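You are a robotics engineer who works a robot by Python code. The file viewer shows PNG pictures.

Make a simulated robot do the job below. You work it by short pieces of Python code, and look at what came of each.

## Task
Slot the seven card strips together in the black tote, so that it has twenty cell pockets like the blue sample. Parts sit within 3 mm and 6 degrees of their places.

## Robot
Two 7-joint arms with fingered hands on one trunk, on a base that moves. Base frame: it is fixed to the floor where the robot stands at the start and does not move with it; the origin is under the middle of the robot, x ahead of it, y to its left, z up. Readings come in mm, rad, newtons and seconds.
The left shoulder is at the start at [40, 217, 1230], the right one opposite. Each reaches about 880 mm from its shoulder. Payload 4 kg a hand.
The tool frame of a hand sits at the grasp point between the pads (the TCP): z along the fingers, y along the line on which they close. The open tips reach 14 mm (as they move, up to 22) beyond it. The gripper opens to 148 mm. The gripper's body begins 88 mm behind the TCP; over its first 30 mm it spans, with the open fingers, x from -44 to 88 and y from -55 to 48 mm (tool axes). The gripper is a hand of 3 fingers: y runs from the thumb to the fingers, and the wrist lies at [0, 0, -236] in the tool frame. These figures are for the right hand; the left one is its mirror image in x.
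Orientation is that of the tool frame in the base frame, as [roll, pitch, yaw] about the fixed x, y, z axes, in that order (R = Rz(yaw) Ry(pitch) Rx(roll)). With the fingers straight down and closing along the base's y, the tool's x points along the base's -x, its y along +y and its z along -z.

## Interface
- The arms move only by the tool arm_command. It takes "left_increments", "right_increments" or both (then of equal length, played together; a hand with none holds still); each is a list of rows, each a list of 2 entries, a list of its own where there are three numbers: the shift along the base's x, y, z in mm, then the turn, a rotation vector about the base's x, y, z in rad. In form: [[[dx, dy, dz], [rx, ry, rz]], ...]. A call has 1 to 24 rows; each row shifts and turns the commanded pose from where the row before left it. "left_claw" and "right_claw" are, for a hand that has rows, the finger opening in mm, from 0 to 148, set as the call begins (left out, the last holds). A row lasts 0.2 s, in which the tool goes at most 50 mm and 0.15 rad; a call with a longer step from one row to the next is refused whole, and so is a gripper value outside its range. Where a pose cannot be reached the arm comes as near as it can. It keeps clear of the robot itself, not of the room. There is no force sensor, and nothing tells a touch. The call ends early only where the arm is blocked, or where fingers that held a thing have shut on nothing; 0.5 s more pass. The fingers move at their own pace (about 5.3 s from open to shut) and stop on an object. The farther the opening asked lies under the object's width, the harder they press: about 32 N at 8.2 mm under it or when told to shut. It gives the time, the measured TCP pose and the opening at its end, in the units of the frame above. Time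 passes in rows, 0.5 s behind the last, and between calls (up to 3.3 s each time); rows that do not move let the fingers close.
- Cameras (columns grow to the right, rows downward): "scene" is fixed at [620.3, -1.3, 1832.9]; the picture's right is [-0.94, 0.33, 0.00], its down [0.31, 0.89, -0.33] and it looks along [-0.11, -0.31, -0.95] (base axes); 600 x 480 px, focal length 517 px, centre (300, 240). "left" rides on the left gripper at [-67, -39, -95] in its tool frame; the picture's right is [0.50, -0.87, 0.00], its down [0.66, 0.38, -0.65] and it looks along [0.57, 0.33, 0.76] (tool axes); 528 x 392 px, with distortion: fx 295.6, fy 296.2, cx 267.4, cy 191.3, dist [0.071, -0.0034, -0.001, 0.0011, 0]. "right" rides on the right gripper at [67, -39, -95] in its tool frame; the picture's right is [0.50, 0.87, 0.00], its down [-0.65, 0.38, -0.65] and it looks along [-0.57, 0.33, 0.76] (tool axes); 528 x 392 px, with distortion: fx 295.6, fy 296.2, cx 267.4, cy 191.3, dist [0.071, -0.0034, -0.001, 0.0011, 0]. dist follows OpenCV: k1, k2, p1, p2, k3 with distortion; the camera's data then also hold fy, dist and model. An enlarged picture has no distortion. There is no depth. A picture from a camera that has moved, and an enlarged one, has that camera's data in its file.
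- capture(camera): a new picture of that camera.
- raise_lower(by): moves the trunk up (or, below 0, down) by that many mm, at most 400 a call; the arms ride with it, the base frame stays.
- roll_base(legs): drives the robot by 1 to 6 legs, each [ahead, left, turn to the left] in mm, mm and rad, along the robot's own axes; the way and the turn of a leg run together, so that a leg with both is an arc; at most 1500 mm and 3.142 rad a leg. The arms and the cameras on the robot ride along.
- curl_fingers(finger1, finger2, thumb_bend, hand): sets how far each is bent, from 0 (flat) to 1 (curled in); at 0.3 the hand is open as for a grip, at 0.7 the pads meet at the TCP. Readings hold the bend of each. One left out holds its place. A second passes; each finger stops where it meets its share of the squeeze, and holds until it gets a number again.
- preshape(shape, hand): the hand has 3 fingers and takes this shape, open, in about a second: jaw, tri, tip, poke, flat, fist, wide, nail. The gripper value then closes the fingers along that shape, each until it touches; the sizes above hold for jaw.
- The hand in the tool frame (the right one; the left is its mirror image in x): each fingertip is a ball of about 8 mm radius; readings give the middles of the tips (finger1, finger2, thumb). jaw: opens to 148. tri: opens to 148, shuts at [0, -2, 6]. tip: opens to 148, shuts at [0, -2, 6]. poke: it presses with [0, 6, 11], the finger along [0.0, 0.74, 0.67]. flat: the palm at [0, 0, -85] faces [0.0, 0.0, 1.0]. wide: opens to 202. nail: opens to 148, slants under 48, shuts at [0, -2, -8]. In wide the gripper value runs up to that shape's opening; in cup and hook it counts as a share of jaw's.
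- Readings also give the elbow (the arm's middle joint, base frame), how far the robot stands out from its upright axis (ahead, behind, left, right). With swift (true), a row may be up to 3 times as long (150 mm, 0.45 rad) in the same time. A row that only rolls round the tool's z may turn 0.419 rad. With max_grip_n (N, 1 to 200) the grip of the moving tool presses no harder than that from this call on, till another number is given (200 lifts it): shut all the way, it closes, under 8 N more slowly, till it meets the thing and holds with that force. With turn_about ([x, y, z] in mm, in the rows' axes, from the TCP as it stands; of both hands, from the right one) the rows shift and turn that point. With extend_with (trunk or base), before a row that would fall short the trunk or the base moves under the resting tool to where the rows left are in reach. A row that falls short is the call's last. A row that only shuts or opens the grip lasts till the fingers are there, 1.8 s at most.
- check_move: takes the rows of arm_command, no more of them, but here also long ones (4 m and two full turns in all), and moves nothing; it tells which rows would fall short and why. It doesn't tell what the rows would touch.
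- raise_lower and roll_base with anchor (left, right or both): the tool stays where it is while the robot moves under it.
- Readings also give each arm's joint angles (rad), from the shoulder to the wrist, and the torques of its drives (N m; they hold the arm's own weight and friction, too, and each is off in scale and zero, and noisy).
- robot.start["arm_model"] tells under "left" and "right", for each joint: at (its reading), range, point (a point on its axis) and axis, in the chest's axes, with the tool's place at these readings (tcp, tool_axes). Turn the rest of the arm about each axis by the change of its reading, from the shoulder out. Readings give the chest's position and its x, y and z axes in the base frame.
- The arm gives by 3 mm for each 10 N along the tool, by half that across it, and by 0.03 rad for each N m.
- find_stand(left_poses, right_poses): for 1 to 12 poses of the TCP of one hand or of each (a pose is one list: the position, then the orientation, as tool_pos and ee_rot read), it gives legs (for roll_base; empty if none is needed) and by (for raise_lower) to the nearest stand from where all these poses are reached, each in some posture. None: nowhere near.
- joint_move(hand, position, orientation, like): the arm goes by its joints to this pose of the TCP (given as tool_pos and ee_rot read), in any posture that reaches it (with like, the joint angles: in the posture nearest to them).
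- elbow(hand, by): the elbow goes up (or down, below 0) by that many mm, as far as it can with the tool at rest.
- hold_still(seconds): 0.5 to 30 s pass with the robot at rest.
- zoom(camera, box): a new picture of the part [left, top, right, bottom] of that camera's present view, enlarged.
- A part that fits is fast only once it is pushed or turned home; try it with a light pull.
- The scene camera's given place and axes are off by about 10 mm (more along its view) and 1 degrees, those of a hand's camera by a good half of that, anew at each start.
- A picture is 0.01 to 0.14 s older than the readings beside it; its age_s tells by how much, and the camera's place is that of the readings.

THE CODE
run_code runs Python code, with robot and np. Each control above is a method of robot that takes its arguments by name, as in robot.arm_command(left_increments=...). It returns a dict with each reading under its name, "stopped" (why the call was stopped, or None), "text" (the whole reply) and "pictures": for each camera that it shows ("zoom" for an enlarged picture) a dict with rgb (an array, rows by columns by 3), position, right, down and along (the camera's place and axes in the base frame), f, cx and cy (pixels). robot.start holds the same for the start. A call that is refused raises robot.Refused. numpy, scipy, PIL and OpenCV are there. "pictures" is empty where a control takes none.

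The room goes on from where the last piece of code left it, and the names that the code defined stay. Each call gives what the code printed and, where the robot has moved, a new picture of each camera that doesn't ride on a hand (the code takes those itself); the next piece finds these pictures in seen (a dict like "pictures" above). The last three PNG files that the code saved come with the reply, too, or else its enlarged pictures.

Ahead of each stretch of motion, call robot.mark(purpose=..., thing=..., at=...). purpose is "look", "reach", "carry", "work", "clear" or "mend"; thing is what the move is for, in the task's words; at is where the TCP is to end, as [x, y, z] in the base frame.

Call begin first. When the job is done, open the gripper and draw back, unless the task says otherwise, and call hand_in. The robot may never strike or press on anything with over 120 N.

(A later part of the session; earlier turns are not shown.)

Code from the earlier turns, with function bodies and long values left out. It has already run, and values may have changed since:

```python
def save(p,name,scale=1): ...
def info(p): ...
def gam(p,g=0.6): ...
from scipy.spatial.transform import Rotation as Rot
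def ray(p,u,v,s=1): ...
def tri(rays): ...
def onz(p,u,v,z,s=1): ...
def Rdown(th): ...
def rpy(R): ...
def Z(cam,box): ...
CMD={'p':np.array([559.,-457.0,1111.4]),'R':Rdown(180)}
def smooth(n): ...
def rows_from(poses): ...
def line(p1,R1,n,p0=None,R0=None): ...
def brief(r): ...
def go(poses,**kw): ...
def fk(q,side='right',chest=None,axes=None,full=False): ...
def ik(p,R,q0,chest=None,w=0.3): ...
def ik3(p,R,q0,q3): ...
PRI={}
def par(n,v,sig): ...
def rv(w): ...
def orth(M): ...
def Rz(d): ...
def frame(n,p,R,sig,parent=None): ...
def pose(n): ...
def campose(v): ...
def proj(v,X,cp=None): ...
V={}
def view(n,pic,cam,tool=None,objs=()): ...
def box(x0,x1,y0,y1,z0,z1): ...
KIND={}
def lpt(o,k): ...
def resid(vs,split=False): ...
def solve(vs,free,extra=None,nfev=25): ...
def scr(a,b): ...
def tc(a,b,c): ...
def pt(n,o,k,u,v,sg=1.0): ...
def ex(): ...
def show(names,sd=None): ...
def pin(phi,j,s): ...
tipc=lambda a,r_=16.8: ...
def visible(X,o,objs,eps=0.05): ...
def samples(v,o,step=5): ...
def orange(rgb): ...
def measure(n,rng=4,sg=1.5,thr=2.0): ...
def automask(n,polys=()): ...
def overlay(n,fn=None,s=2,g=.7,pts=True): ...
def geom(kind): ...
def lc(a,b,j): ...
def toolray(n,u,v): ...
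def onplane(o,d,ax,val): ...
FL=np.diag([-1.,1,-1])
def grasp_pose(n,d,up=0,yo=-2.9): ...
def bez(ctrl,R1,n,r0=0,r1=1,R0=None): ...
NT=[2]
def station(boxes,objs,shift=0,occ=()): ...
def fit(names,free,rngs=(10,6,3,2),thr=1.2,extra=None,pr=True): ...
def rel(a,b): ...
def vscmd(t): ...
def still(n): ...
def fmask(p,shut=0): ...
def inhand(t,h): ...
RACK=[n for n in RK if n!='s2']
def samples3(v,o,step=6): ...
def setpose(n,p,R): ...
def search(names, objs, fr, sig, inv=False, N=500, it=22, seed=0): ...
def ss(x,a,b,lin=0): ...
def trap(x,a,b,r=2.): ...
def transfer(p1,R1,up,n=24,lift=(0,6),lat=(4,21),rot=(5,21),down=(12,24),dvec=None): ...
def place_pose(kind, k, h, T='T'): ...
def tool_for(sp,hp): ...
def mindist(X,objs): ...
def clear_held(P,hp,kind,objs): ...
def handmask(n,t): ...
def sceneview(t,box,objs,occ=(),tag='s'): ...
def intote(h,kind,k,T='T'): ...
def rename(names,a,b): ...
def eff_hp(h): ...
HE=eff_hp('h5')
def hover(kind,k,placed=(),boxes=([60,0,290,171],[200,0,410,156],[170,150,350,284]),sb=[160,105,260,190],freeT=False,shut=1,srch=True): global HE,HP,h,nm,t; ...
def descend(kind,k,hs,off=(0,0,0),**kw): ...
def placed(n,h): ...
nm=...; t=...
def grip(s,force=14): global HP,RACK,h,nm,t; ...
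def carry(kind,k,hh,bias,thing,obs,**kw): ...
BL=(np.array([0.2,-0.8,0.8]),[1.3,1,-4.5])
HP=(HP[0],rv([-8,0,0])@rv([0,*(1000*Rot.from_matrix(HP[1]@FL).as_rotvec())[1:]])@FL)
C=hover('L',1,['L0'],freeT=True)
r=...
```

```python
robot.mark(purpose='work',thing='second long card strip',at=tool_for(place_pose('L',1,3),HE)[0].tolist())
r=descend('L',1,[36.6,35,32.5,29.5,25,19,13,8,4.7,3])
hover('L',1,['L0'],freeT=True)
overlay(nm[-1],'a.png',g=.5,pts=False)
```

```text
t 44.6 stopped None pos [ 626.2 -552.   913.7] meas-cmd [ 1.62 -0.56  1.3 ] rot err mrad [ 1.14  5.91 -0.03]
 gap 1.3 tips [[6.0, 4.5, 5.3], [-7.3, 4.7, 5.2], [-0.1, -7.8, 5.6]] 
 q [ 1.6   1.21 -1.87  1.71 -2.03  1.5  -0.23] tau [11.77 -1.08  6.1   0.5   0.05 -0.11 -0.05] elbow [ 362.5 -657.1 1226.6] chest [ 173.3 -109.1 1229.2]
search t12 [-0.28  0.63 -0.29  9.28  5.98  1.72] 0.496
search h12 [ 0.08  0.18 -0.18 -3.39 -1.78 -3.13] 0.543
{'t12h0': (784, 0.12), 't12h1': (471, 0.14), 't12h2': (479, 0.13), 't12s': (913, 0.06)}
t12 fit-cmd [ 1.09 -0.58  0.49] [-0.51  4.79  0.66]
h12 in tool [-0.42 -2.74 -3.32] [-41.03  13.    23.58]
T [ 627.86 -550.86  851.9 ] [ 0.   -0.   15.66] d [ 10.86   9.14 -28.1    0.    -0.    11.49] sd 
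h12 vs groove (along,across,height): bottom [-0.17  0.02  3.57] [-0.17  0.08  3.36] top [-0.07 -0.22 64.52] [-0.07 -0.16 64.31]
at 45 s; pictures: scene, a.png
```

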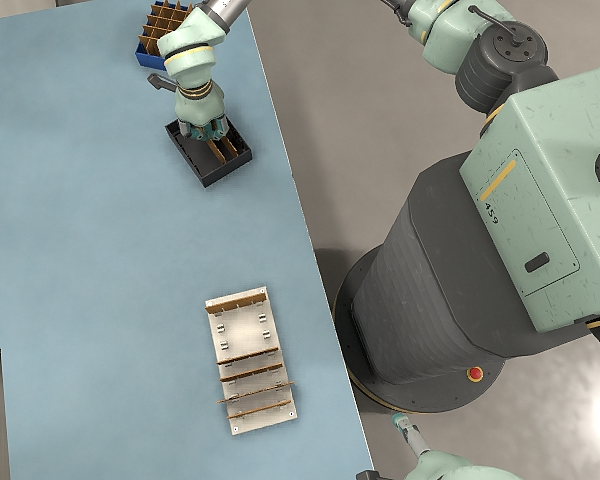

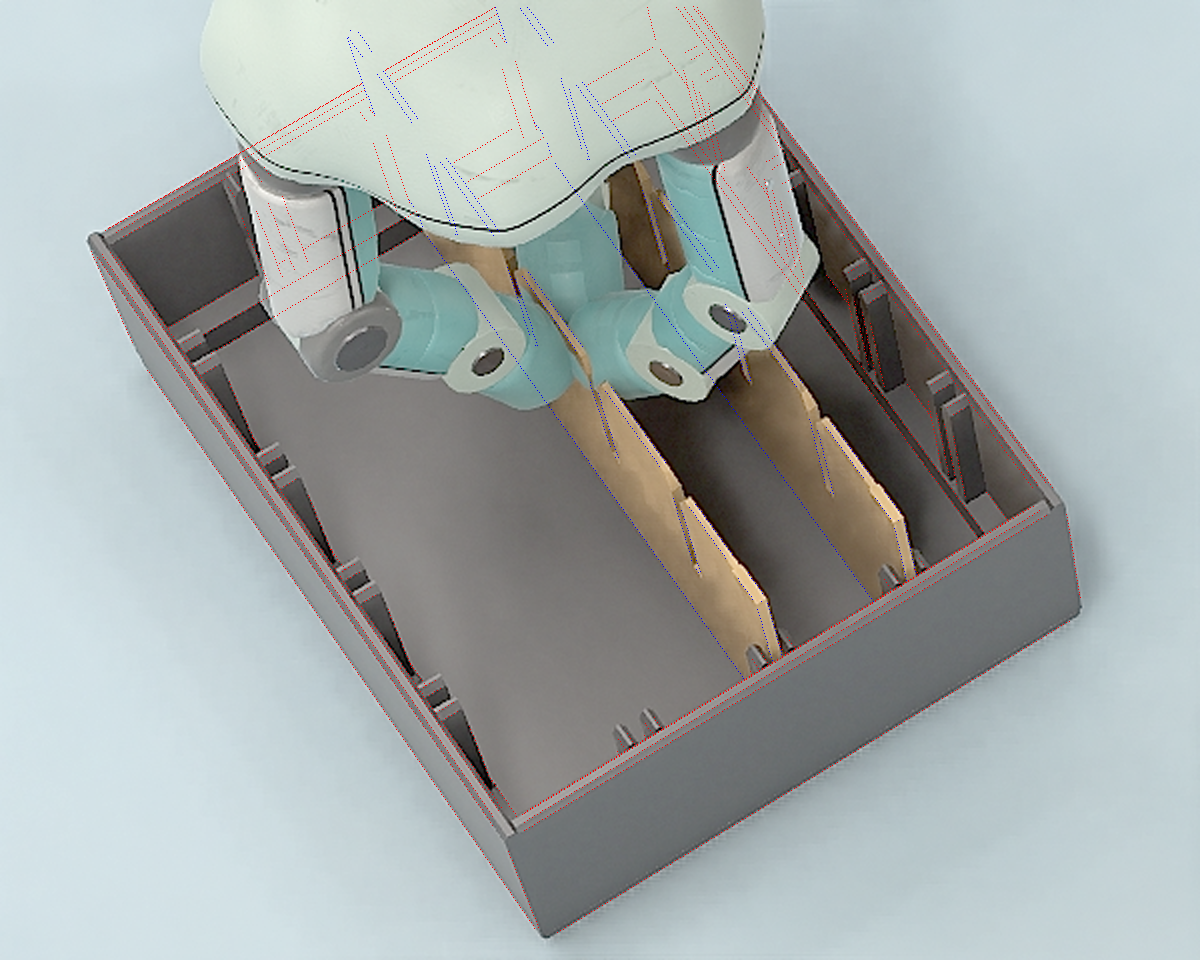

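```python
intote('L0','L',0)
p,R=rel(t,'L0');print(p)
save(gam(Z('right',[270,90,400,186]),.5),'a.png',2);save(gam(Z('scene',[200,125,250,165]),.5),'b.png',1.5)
# finger2 distal pin from the scene picture
v=V[nm[-1]];o,Rc=campose(v);pc=v['pic'];d=Rc@np.array([(667/2-pc['cx'])/pc['f'],(371/2-pc['cy'])/pc['f'],1]);q,S=pose(t);o=S.T@(o-q);d=S.T@d
et=np.array([-np.sin(np.radians(150)),np.cos(np.radians(150)),0]);x=o+d*(8.5-o@et)/(d@et);print(x,x-8.5*et,x-17*et)
```

```text
L0 vs groove (along,across,height): bottom [-0.12  0.4   3.34] [-0.12  0.44  3.03] top [ 0.01  0.19 64.29] [ 0.01  0.24 63.98]
[-1.19 25.64 -4.08]
[-26.5    5.48 -10.66] [-22.25  12.85 -10.66] [-18.    20.21 -10.66]
at 45 s; pictures: a.png, b.png
```

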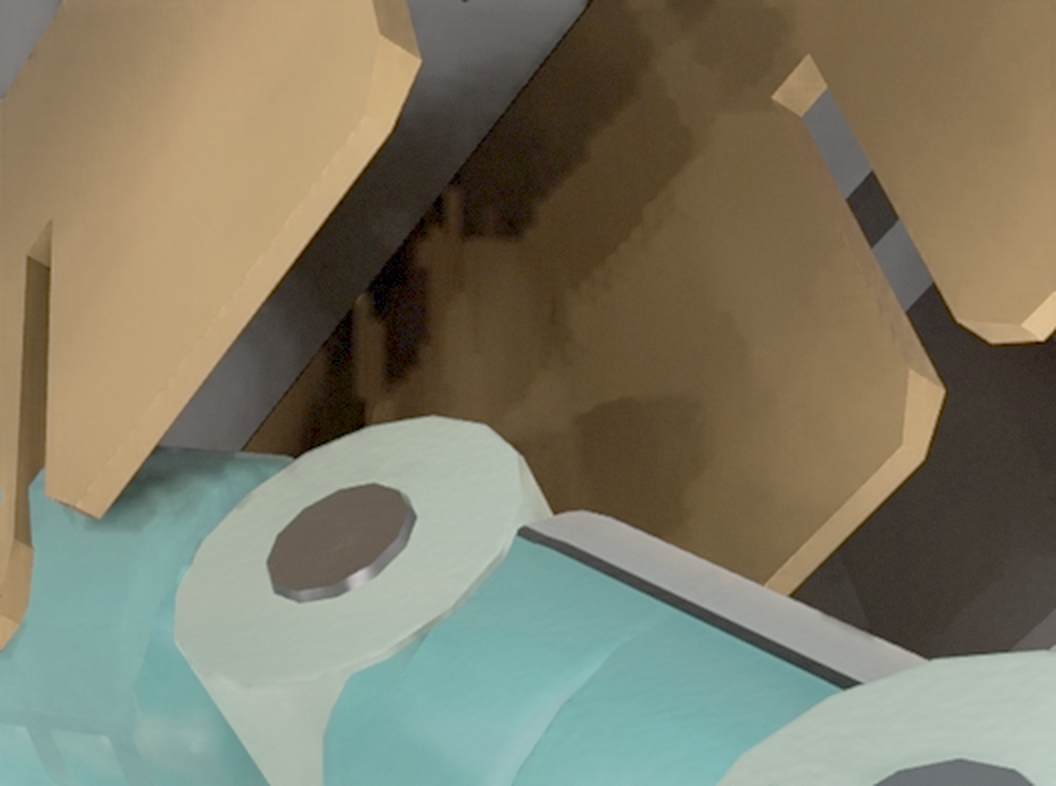

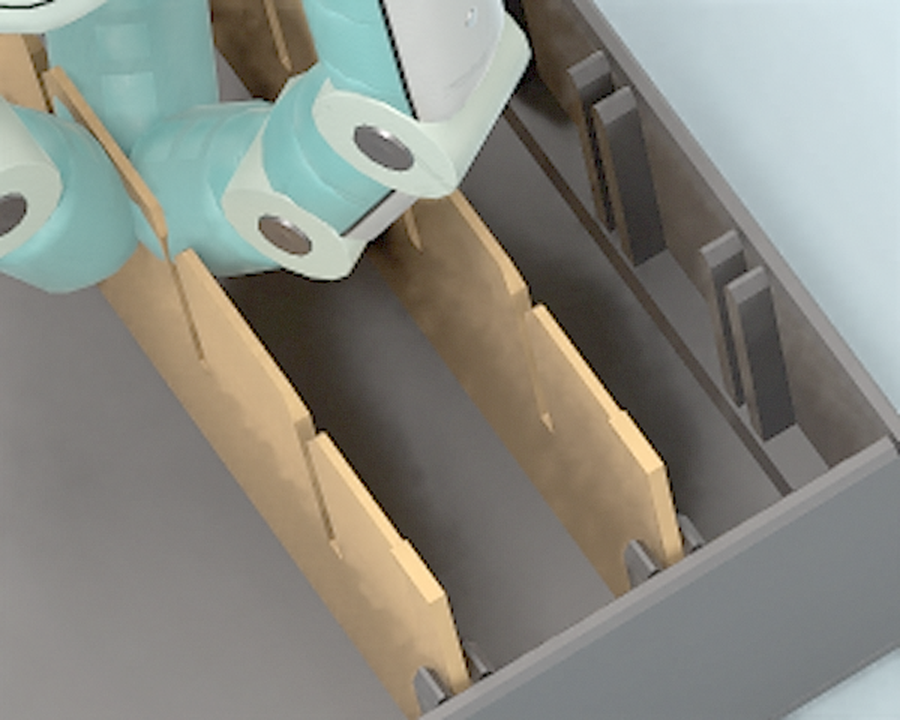

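```python
placed('L1',h)
def release(thing,tilt=-50,hs=(0.1,.8,6,20,34,40),claw=16):
    p0,R0=CMD['p'].copy(),CMD['R'].copy();c=np.array([0,-2.5,6]);P=[]
    for i,z in enumerate(hs):
        R=R0@rv([tilt*min(1,(i+1)/2),0,0]);P.append((p0+R0@c-R@c+[0,0,z],R))
    robot.mark(purpose='clear',thing=thing,at=P[-1][0].tolist())
    return go(P,right_claw=claw)
def look(pl,boxes=([60,0,290,171],[200,0,410,156],[170,150,350,284]),shut=2,sig=None):
    global t,nm
    ob=['T']+list(pl);t,nm=station(boxes,ob,shut);nm.append(sceneview(t,[160,105,260,190],ob))
    search(nm[:-1],['T'],t,[.7,.7,.7,3,3,3],inv=True);fit(nm,[t,'T'],(2,),pr=False)
    for n in pl:search(nm,[n],n,sig if (sig is not None and n==pl[-1]) else [.3,.5,.3,10,2,2],it=14)
    fit(nm,[t,'T']+list(pl),(3,2,2));vscmd(t);show(['T'])
    return [intote(n,n[0],int(n[1])) for n in pl]
r=release('second long card strip')
Cs=look(['L0','L1']);overlay(nm[-1],'a.png',g=.5,pts=False)
def reach(s,d,thing,**kw):
    global t,nm
    g,Rg=grasp_pose(s,d,yo=-2.4);g=g+[0,.4,0];Rg=rv([2,0,-2.5])@Rg
    P=transfer(g,Rg,[0,0,966-CMD['p'][2]],dvec=Rg[:,2],**kw)
    ck=robot.check_move(right_increments=rows_from(P));print(ck['text']);assert 'every row' in ck['text']
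    robot.mark(purpose='reach',thing=thing,at=g.tolist())
    r=go(P)
    t,nm=station([[180,0,400,163],[330,0,528,147],[170,160,390,323]],RACK,2)
    search(nm,RACK,t,[.7,.7,.7,3,3,3],inv=True);fit(nm,[t],(3,2));vscmd(t);inhand(t,s);return r
if max(C[:2,2].max() for C in Cs)<4.2:
    reach('s6',7,'third long card strip',n=23,lift=(0,3),lat=(0,17),rot=(0,17),down=(13.5,23));overlay(nm[0],'b.png')
```

```text
t 46.3 stopped None pos [ 624.4 -551.1  953.1] meas-cmd [-0.46  0.25  0.57] rot err mrad [ 4.01 -3.47 -1.14]
 gap 16.8 tips [[13.9, 7.5, 5.9], [-13.9, 8.3, 5.4], [0.3, -15.8, 5.6]] 
 q [ 1.74  1.2  -1.93  1.71 -2.01  1.64 -0.3 ] tau [13.01 -2.45  5.67  0.24  0.09  0.1  -0.11] elbow [ 366.4 -656.5 1245.5] chest [ 171.7 -110.6 1228.5]
search t13 [ -0.61  -0.78  -0.24 -11.89   5.51  -3.21] 0.539
search L0 [ -0.2    0.58   0.02 -13.69  -6.96   0.11] 0.529
search L1 [  0.48   0.14   0.92   5.2  -14.56  -7.75] 0.461
{'t13h0': (792, 0.09), 't13h1': (608, 0.11), 't13h2': (71, 0.17), 't13s': (997, 0.07)}
t13 fit-cmd [-0.12 -0.48  0.24] [ 2.74 -1.82 -0.09]
T [ 627.85 -550.86  851.9 ] [ 0.    0.   15.66] d [ 10.85   9.14 -28.1   -0.     0.01  11.53] sd 
L0 vs groove (along,across,height): bottom [-0.09  0.45  3.32] [-0.09  0.46  3.16] top [-0.01  0.19 64.27] [-0.01  0.2  64.11]
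L1 vs groove (along,across,height): bottom [-0.41 -0.11  7.66] [-0.41 -0.05  6.83] top [-0.04 -0.68 68.61] [-0.05 -0.62 67.77]
at 46 s; pictures: scene, a.png
```

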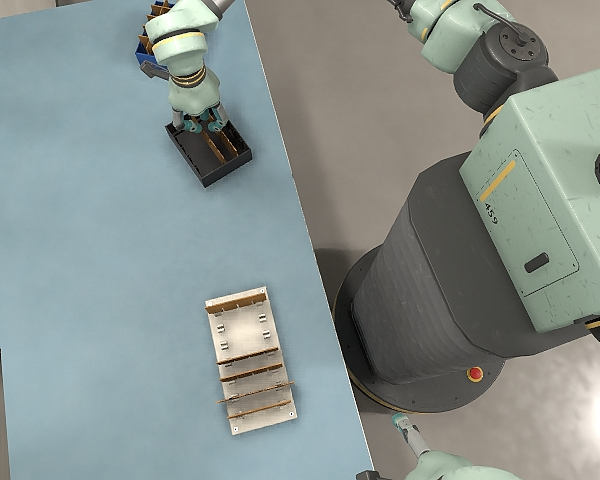

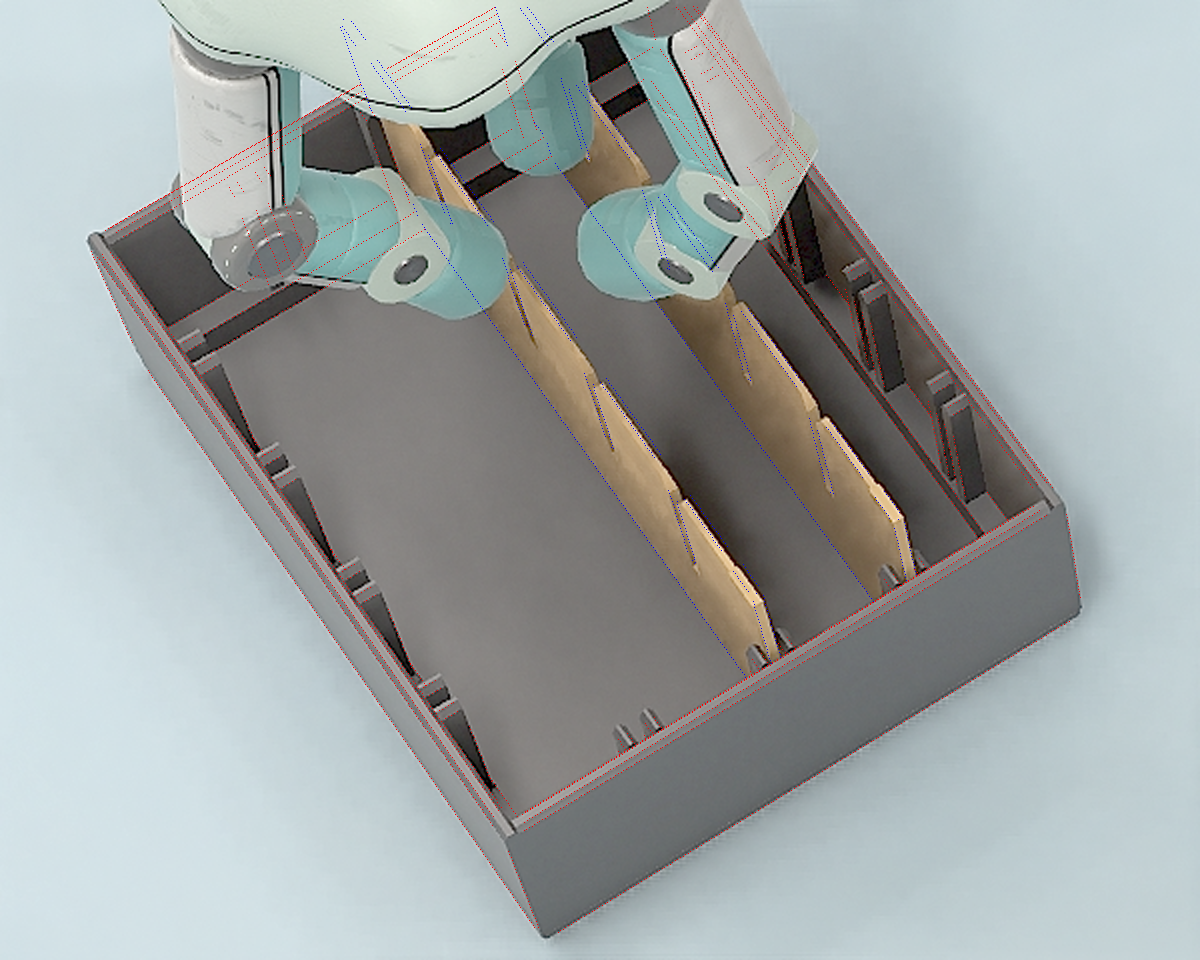

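```python
def press_pose(kind,k,over,xo=0,yo=4.3):
    return tool_for(place_pose(kind,k,3.1-over),(np.array([xo,yo,13.3]),FL))
g,Rg=press_pose('L',1,1.5);g=g+[0,.6,0];print(g)
robot.mark(purpose='mend',thing='second long card strip',at=g.tolist())
P=line(g+[0,0,11],Rg,4)+[(g+[0,0,z],Rg) for z in(7,4,1.5,0)]
r=go(P,right_claw=0)
frame('L1',*[(lambda q,S:(S.T@(place_pose('L',1,4)[0]-q),Rz(90)))(*pose('T'))][0],[.6,.6,3,15,8,8],'T')
Cs=look(['L0','L1'],shut=1,sig=[.3,.5,1.2,10,5,3]);overlay(nm[-1],'a.png',g=.5,pts=False);overlay(nm[1],'b.png',g=.5)
```

```text
[ 631.99 -549.1   927.76]
t 48.3 stopped None pos [ 631.8 -549.8  930.7] meas-cmd [-0.19 -0.7   2.94] rot err mrad [ 0.7  -2.5  -2.53]
 gap 0.0 tips [[5.9, 3.6, 6.2], [-6.9, 3.9, 7.5], [-0.6, -6.5, 7.0]] 
 q [ 1.68  1.17 -1.92  1.68 -2.02  1.57 -0.23] tau [10.56 -2.41  4.57  0.31  0.12 -0.18 -0.1 ] elbow [ 375.2 -649.2 1236.5] chest [ 173.8 -109.  1228.7]
search t14 [-0.41  0.14  0.76 11.02  6.35 -0.32] 0.518
search L0 [-0.12 -0.25  0.18  2.96 -2.88 -0.34] 0.569
search L1 [-0.09 -1.   -0.96 28.06  0.73  2.55] 0.506
{'t14h0': (710, 0.13), 't14h1': (590, 0.12), 't14h2': (300, 0.13), 't14s': (957, 0.06)}
t14 fit-cmd [ 0.24 -0.4   3.17] [ 0.31 -2.83 -0.27]
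T [ 627.9  -550.8   851.89] [ 0.    0.   15.66] d [ 10.9    9.2  -28.11  -0.     0.01  11.48] sd 
L0 vs groove (along,across,height): bottom [-0.06  0.39  3.21] [-0.06  0.43  3.09] top [-0.01  0.15 64.16] [-0.01  0.2  64.04]
L1 vs groove (along,across,height): bottom [-0.1   0.71  3.05] [-0.1   0.71  3.01] top [-0.08 -0.96 63.99] [-0.08 -0.97 63.94]
at 48 s; pictures: scene, a.png, b.png
```

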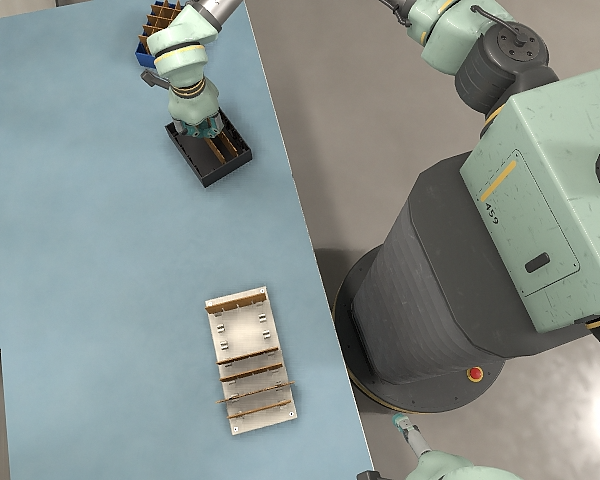

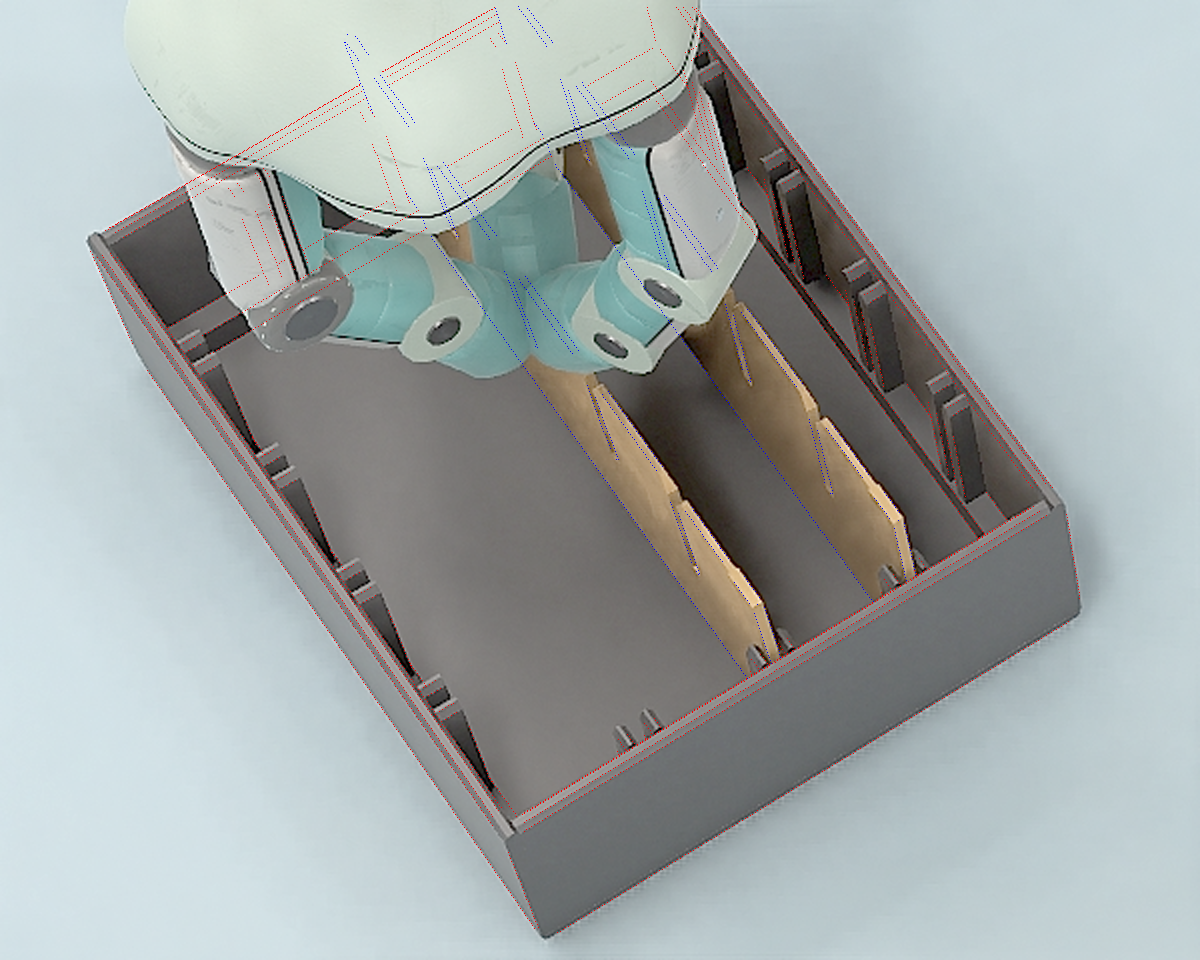

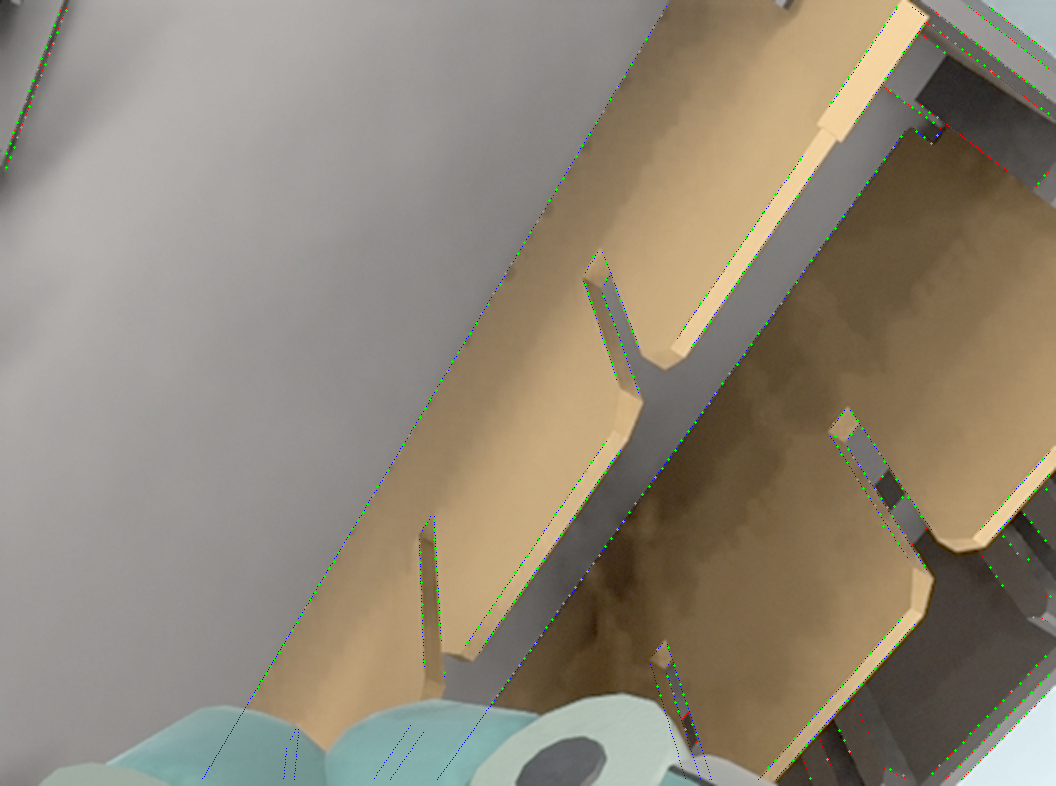

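```python
def reach(s,d,thing,claw=15,**kw):
    global t,nm
    g,Rg=grasp_pose(s,d,yo=-2.4);g=g+[0,.4,0];Rg=rv([2,0,-2.5])@Rg
    P=transfer(g,Rg,[0,0,966-CMD['p'][2]],dvec=Rg[:,2],**kw)
    ck=robot.check_move(right_increments=rows_from(P));print(ck['text']);assert 'every row' in ck['text']
    robot.mark(purpose='reach',thing=thing,at=g.tolist())
    r=go(P,right_claw=claw)
    t,nm=station([[180,0,400,163],[330,0,528,147],[170,160,390,323]],RACK,2)
    search(nm,RACK,t,[.7,.7,.7,3,3,3],inv=True);fit(nm,[t],(3,2));vscmd(t);inhand(t,s);return r
def transfer(p1,R1,up,n=24,lift=(0,6),lat=(4,21),rot=(5,21),down=(12,24),dvec=None):
    p0,R0=CMD['p'],CMD['R'];up=np.array(up,float);w=Rot.from_matrix(R1@R0.T).as_rotvec()
    dz=p1[2]-p0[2]-up[2];dn=np.array([0,0,dz]) if dvec is None else np.array(dvec)*dz/dvec[2];la=p1-p0-up-dn
    T=lat[1]-lat[0];rr=min(T/2,T-np.linalg.norm(la)/47.5);assert rr>2.5
    return [(p0+up*ss(i,*lift)+la*float(trap(i,*lat,rr))+dn*ss(i,*down),Rot.from_rotvec(w*float(trap(i,*rot))).as_matrix()@R0) for i in range(1,n+1)]
r=reach('s6',6.8,'third long card strip',lift=(0,3.5),lat=(1.5,17.5),rot=(1.5,17.5),down=(14,24));overlay(nm[0],'b.png')
```

```text
every row is in reach
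right fingertips at the last pose, as now bent (base frame): [[680.0, -34.0, 913.0], [693.0, -35.0, 913.0], [685.0, -45.0, 914.0]]
t 54.1 stopped None pos [684.7 -36.8 919.9] meas-cmd [-1.36  0.97  0.04] rot err mrad [ 0.57  0.87 -0.67]
 gap 14.6 tips [[13.3, 8.9, 6.3], [-15.2, 7.8, 6.4], [-0.3, -15.2, 6.0]] 
 q [ 1.42 -0.02 -1.57  1.24 -2.33  1.89  2.32] tau [18.86 -1.11  5.21  1.67  0.08  0.05 -0.03] elbow [ 567.9 -292.2 1175.1] chest [ 175.2 -106.3 1229.7]
search t15 [ 0.15  0.16  0.29 -6.41 -2.44  1.15] 0.577
{'t15h0': (505, 0.21), 't15h1': (229, 0.19), 't15h2': (144, 0.15)}
t15 fit-cmd [-0.22 -0.36  0.51] [-2.99  1.91 -0.21]
s6 in tool [-0.23 -2.41 -0.29] [-1.14 -1.9  -2.65]
at 54 s; pictures: scene, b.png
```

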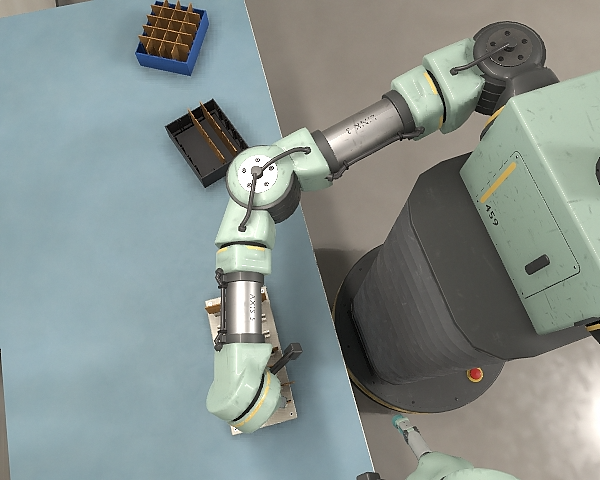

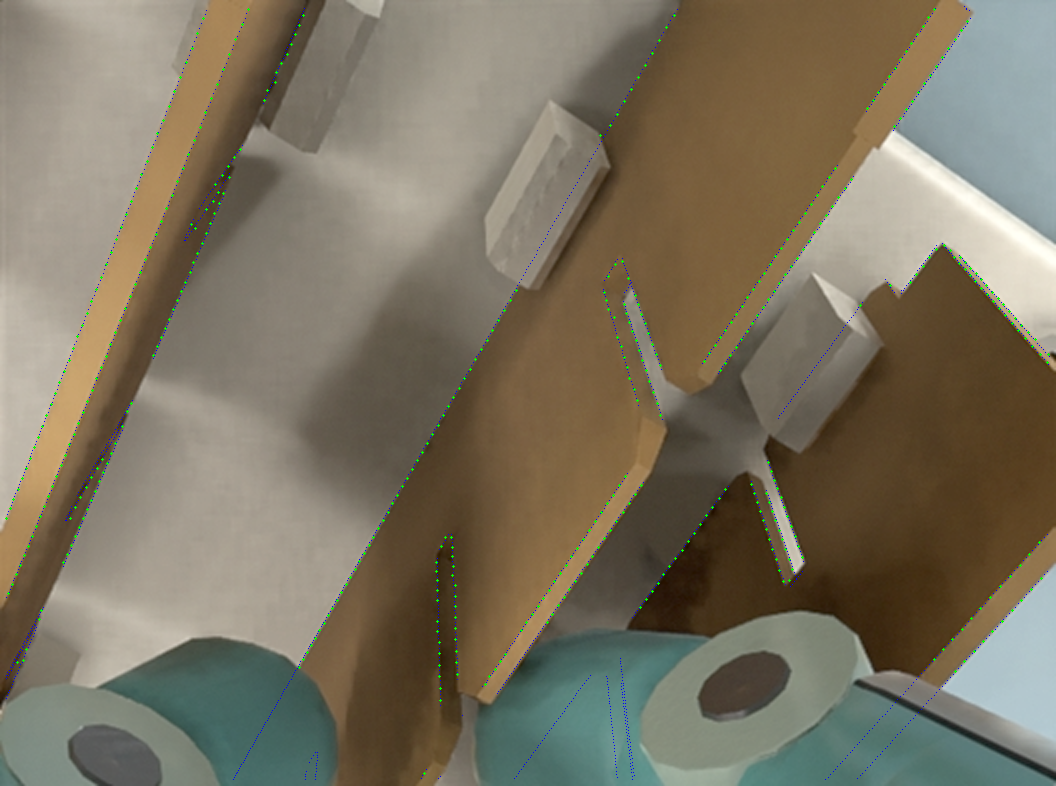

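```python
r=grip('s6');assert -6<HP[0][2]<-.8
HP=(HP[0],rv([-15,0,0])@rv([0,*(1000*Rot.from_matrix(HP[1]@FL).as_rotvec())[1:]])@FL)
BL=(np.array([0.3,-0.8,0.6]),[0,0.5,-2])
r=carry('L',2,43,BL,'third long card strip',['L0','L1'],lat=(4,20),rot=(4.5,19.7),down=(15.5,24))
assert not r['stopped']
hover('L',2,['L0','L1'],freeT=True);intote('L1','L',1);overlay(nm[-1],'a.png',g=.5,pts=False);overlay(nm[1],'b.png',g=.5)
```

```text
t 55.5 stopped None pos [684.8 -37.1 919.7] meas-cmd [-1.26  0.67 -0.16] rot err mrad [-1.42  1.04 -0.66]
 gap 2.7 tips [[5.9, 3.9, 5.0], [-5.8, 3.7, 4.9], [0.0, -8.7, 5.2]] 
 q [ 1.42 -0.02 -1.57  1.24 -2.33  1.89  2.32] tau [19.39 -1.48  5.25  1.52  0.13  0.04 -0.08] elbow [ 567.9 -292.2 1175.1] chest [ 175.2 -106.4 1229.7]
search h16 [ 0.18 -0.11 -0.02 14.85 -7.87 -2.38] 0.543
{'t16h0': (540, 0.12), 't16h1': (241, 0.17), 't16h2': (164, 0.13)}
h16 in tool [-0.34 -2.51 -2.03] [-15.2   -3.15  -2.61]
[27. 27. 26. 26. 34. 26. 22. 22. 26. 22. 22. 37. 75. 51. 39. 36. 33. 30. 28. 26. 26. 26. 26. 26.]
every row is in reach
right fingertips at the last pose, as now bent (base frame): [[650.0, -551.0, 949.0], [647.0, -539.0, 949.0], [661.0, -541.0, 949.0]]
t 61.4 stopped None pos [ 652.2 -543.3  954.8] meas-cmd [-0.07  0.14  1.62] rot err mrad [ 1.1  -2.93 -7.86]
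 gap 3.4 tips [[5.9, 2.9, 5.0], [-5.1, 2.9, 4.6], [0.0, -8.7, 5.2]] 
 q [ 1.71  1.14 -1.9   1.64 -2.02  1.61 -0.26] tau [13.67 -2.72  5.9   0.33  0.02  0.05 -0.04] elbow [ 387.5 -643.4 1244.6] chest [ 172.7 -110.5 1228. ]
search t17 [-1.14 -0.52 -0.64 -2.7   4.43 -2.85] 0.549
search h17 [ -0.42  -0.93   0.24  15.16 -25.74   3.27] 0.542
{'t17h0': (413, 0.15), 't17h1': (880, 0.17), 't17h2': (327, 0.14), 't17s': (1165, 0.08)}
t17 fit-cmd [ 0.34 -0.95  0.75] [-0.58 -2.24 -6.23]
h17 in tool [ 0.1  -3.45 -2.2 ] [-29.63 -25.13  -6.38]
T [ 627.92 -550.83  851.91] [ 0.    0.   15.67] d [ 10.92   9.17 -28.09  -0.     0.01  11.73] sd 
h17 vs groove (along,across,height): bottom [ 0.7  -0.13 41.92] [ 0.67 -0.22 44.79] top [ -0.56  -0.87 102.85] [ -0.59  -0.96 105.72]
L1 vs groove (along,across,height): bottom [-0.07  0.6   2.91] [-0.07  0.59  3.08] top [-0.14 -0.9  63.84] [-0.14 -0.91 64.01]
at 61 s; pictures: scene, a.png, b.png
```

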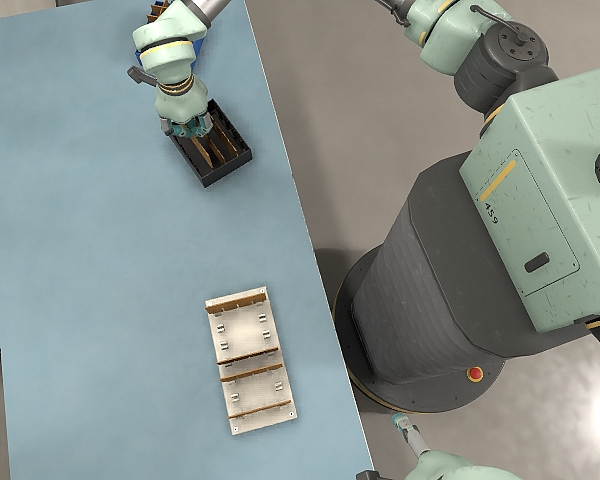

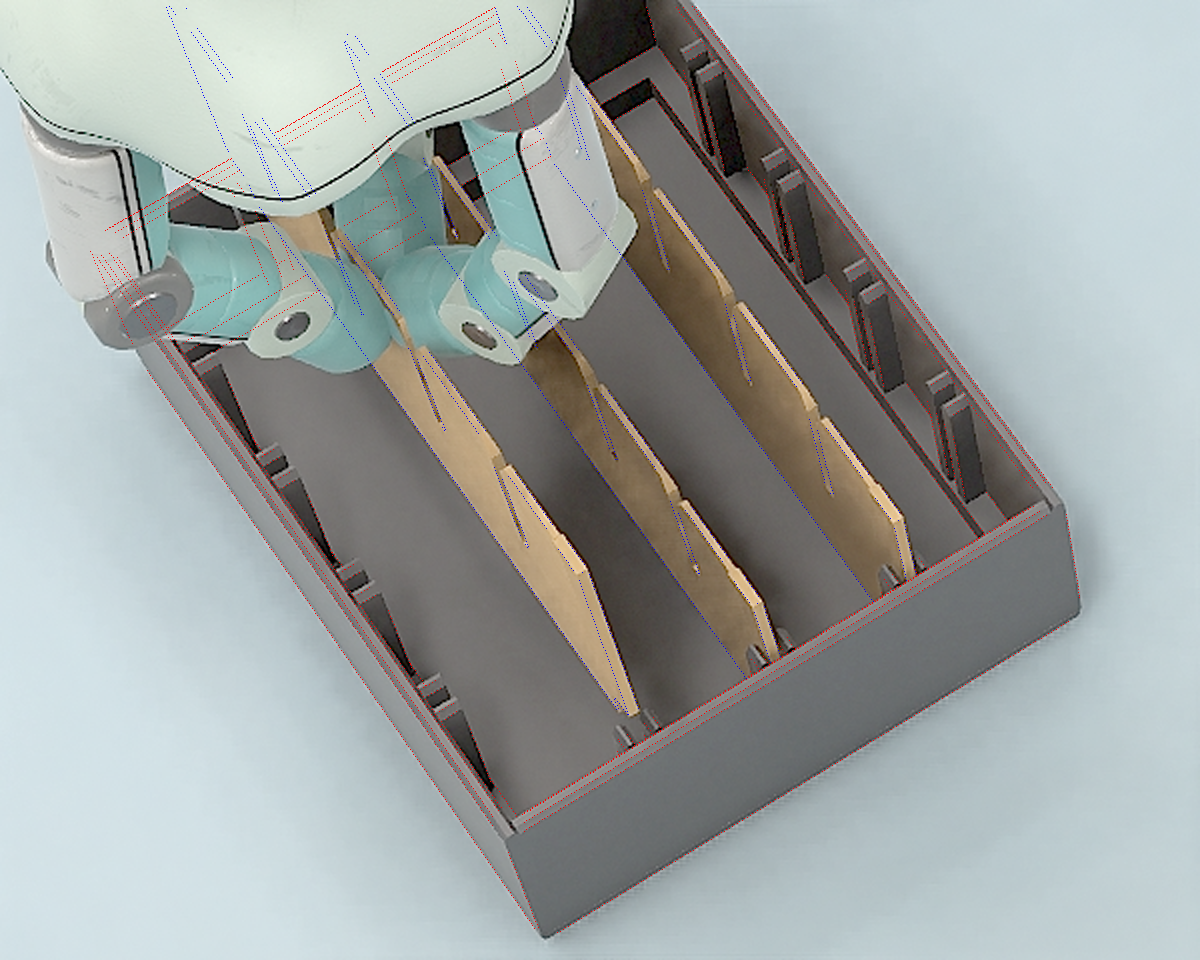

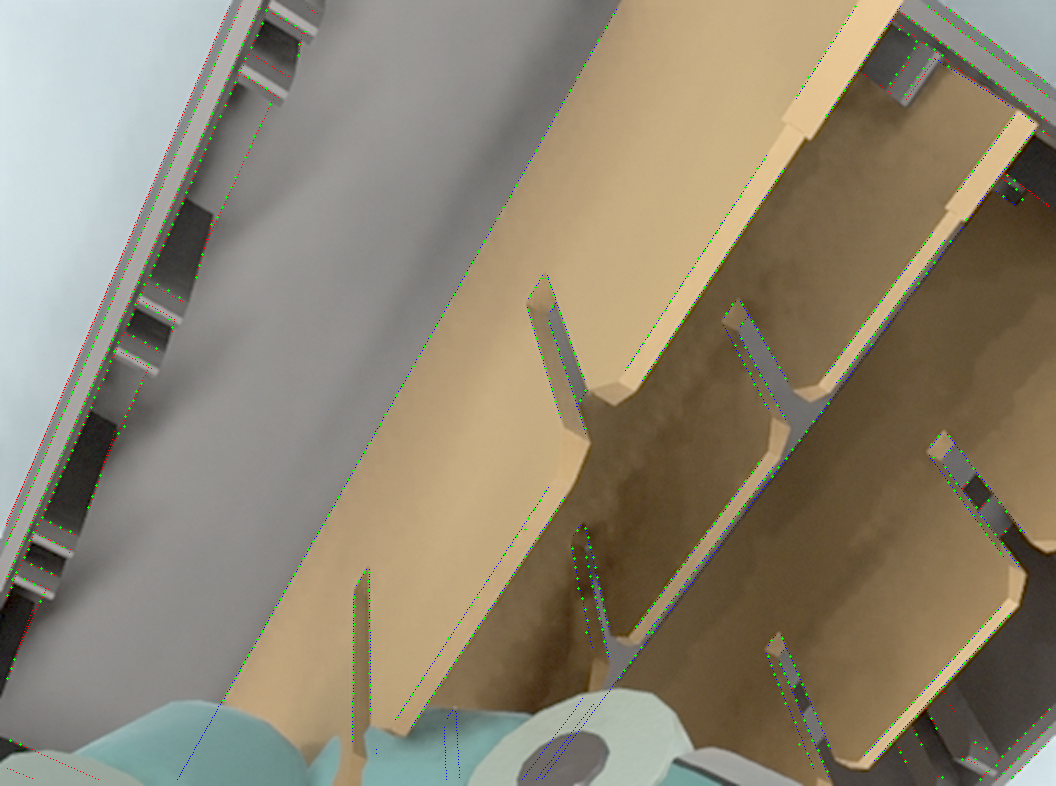

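```python
r=go(line(*tool_for(place_pose('L',2,37.5),HE),3))
C=hover('L',2,['L0','L1'],freeT=True)
if np.abs(C[:2,:2]).max()<1.2:
    robot.mark(purpose='work',thing='third long card strip',at=tool_for(place_pose('L',2,2.5),HE)[0].tolist())
    r=descend('L',2,[36.6,35,32.5,29.5,25,19,13,8,4.5,2.5])
    hover('L',2,['L0','L1'],freeT=True);intote('L1','L',1);print(rel(t,'L1')[0])
overlay(nm[-1],'a.png',g=.5,pts=False)
```

```text
t 62.4 stopped None pos [ 650.8 -544.1  948. ] meas-cmd [-0.48 -0.92  0.72] rot err mrad [ 0.92  0.23 -6.23]
 gap 3.2 tips [[5.9, 2.9, 5.0], [-4.8, 2.7, 3.4], [-0.2, -10.0, 5.5]] 
 q [ 1.7   1.14 -1.9   1.66 -2.04  1.59 -0.22] tau [13.03 -1.63  6.02  0.55 -0.04 -0.11 -0.05] elbow [ 386.6 -650.4 1245.7] chest [ 172.6 -110.5 1228. ]
search t18 [ 0.37  1.26 -0.16 15.22 -9.85 -4.63] 0.541
search h18 [  0.44   0.33  -1.24  -4.86 -11.9   -0.07] 0.481
{'t18h0': (485, 0.14), 't18h1': (869, 0.16), 't18h2': (382, 0.15), 't18s': (1147, 0.08)}
t18 fit-cmd [ 0.47 -0.52  1.29] [-0.25  0.17 -4.07]
h18 in tool [ 0.18 -3.65 -2.2 ] [-28.53 -31.19  -5.21]
T [ 627.92 -550.84  851.9 ] [ 0.    0.   15.67] d [ 10.92   9.16 -28.1   -0.     0.01  11.62] sd 
h18 vs groove (along,across,height): bottom [ 0.72 -0.47 37.54] [ 0.72 -0.31 38.51] top [ 0.3  -0.55 98.5 ] [ 0.29 -0.39 99.47]
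t 64.7 stopped None pos [ 651.2 -543.4  914.1] meas-cmd [0.28 0.21 2.36] rot err mrad [-0.13  0.2  -4.04]
 gap 2.7 tips [[5.9, 2.9, 5.0], [-5.1, 2.4, 5.3], [-0.1, -9.7, 5.8]] 
 q [ 1.62  1.13 -1.89  1.65 -2.06  1.5  -0.17] tau [12.49 -0.38  5.51 -0.12 -0.09 -0.19 -0.1 ] elbow [ 390.2 -643.5 1225.9] chest [ 172.5 -110.4 1228. ]
search t19 [-0.11 -0.01  0.47 -4.83 -1.63 -1.7 ] 0.537
search h19 [ 0.05 -0.08 -0.47  2.35 -6.72 -2.77] 0.591
{'t19h0': (462, 0.12), 't19h1': (733, 0.12), 't19h2': (500, 0.12), 't19s': (975, 0.07)}
t19 fit-cmd [ 0.75 -0.4   1.88] [-3.02 -1.17 -2.82]
h19 in tool [ 0.26 -3.88 -2.24] [-32.16 -33.08  -4.33]
T [ 628.  -550.8  851.9] [ 0.    0.   15.66] d [ 11.     9.2  -28.1    0.01   0.01  11.43] sd 
h19 vs groove (along,across,height): bottom [-0.12 -0.29  3.21] [-0.12 -0.22  3.05] top [-0.05 -0.48 64.17] [-0.05 -0.41 64.01]
L1 vs groove (along,across,height): bottom [-0.08  0.73  2.93] [-0.08  0.59  2.98] top [-0.1  -0.82 63.87] [-0.1  -0.95 63.92]
[ 0.43 23.67 -2.85]
at 65 s; pictures: scene, a.png
```

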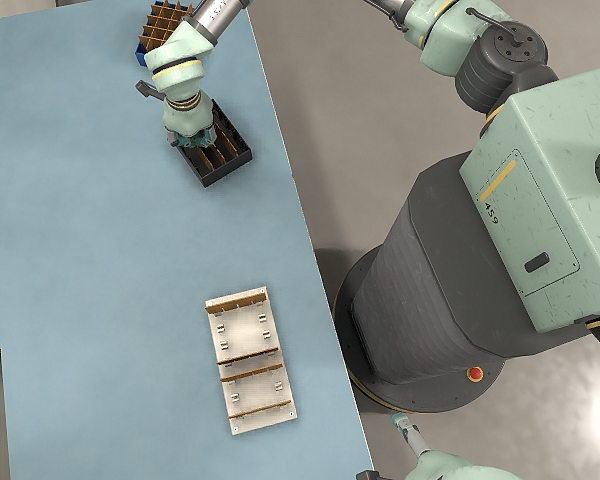

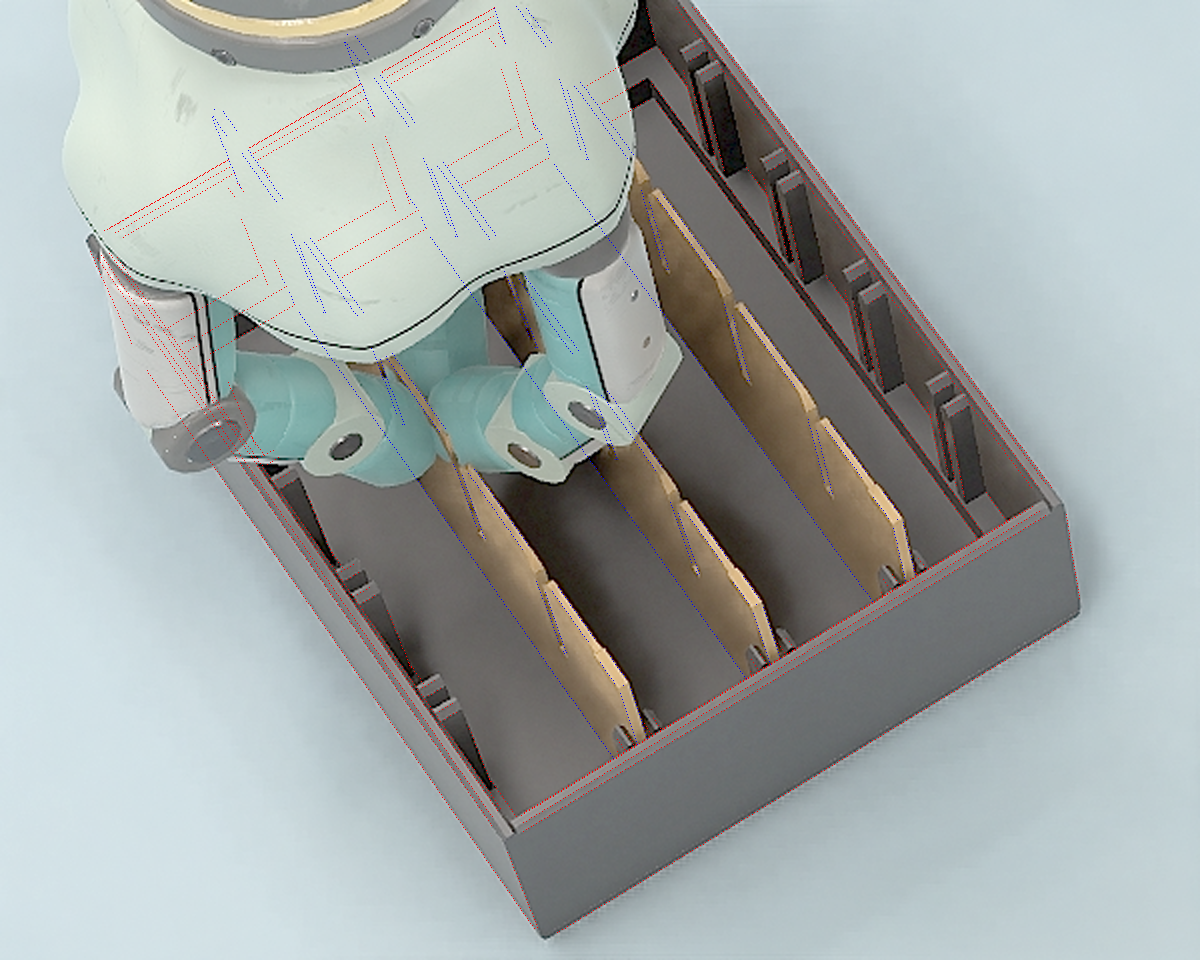

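```python
placed('L2',h)
p0,R0=CMD['p'].copy(),CMD['R'].copy();c=np.array([0,-3.7,6]);P=[]
for i,z in enumerate((0.1,.3,.6,1.2,3,12,27,38,42)):
    a=ss(i+1,0,4.5);R=R0@rv([-60*a,0,0]);P.append((p0+R0@(c+[0,-.5*a,0])-R@c+[0,0,z],R))
robot.mark(purpose='clear',thing='third long card strip',at=P[-1][0].tolist())
r=go(P,right_claw=15)
LP=['L0','L1','L2']
Cs=look(LP);overlay(nm[-1],'a.png',g=.5,pts=False)
save(Z('scene',[218,295,258,327]),'b.png',1.5)
```

```text
t 67.1 stopped None pos [ 651.5 -543.2  956.1] meas-cmd [-0.25  0.17  2.12] rot err mrad [ 4.31 -4.6  -2.87]
 gap 15.8 tips [[13.2, 8.2, 6.7], [-12.7, 8.0, 6.7], [-0.1, -16.4, 5.9]] 
 q [ 1.72  1.1  -1.91  1.62 -2.04  1.67 -0.27] tau [14.48 -2.66  5.91 -0.29  0.12  0.11 -0.1 ] elbow [ 397.5 -642.2 1246.7] chest [ 172.8 -110.4 1228. ]
search t20 [ -0.33  -1.47   1.09 -18.77   1.01  -2.77] 0.485
search L0 [  0.02   0.86   0.7  -19.51   3.2   -0.99] 0.541
search L1 [ 0.11  0.55  0.02 -5.31 10.61  2.2 ] 0.571
search L2 [ 0.16  1.2   0.2  -9.67  5.42 -0.72] 0.585
{'t20h0': (436, 0.22), 't20h1': (822, 0.17), 't20h2': (168, 0.17), 't20s': (1054, 0.1)}
t20 fit-cmd [-0.73 -0.7   0.21] [ 4.01 -6.32 -1.91]
T [ 628.02 -550.79  851.91] [-0.    0.   15.65] d [ 11.02   9.21 -28.09  -0.01   0.02  11.28] sd 
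L0 vs groove (along,across,height): bottom [-0.23  0.31  4.22] [-0.23  0.49  3.83] top [-0.06  1.12 65.17] [-0.06  1.3  64.78]
L1 vs groove (along,across,height): bottom [-0.16  1.16  3.2 ] [-0.16  0.78  3.88] top [-0.46 -0.52 64.13] [-0.46 -0.9  64.81]
L2 vs groove (along,across,height): bottom [-0.24  0.76  2.91] [-0.24  0.75  2.79] top [-0.19  0.78 63.86] [-0.19  0.77 63.75]
at 67 s; pictures: scene, a.png, b.png
```

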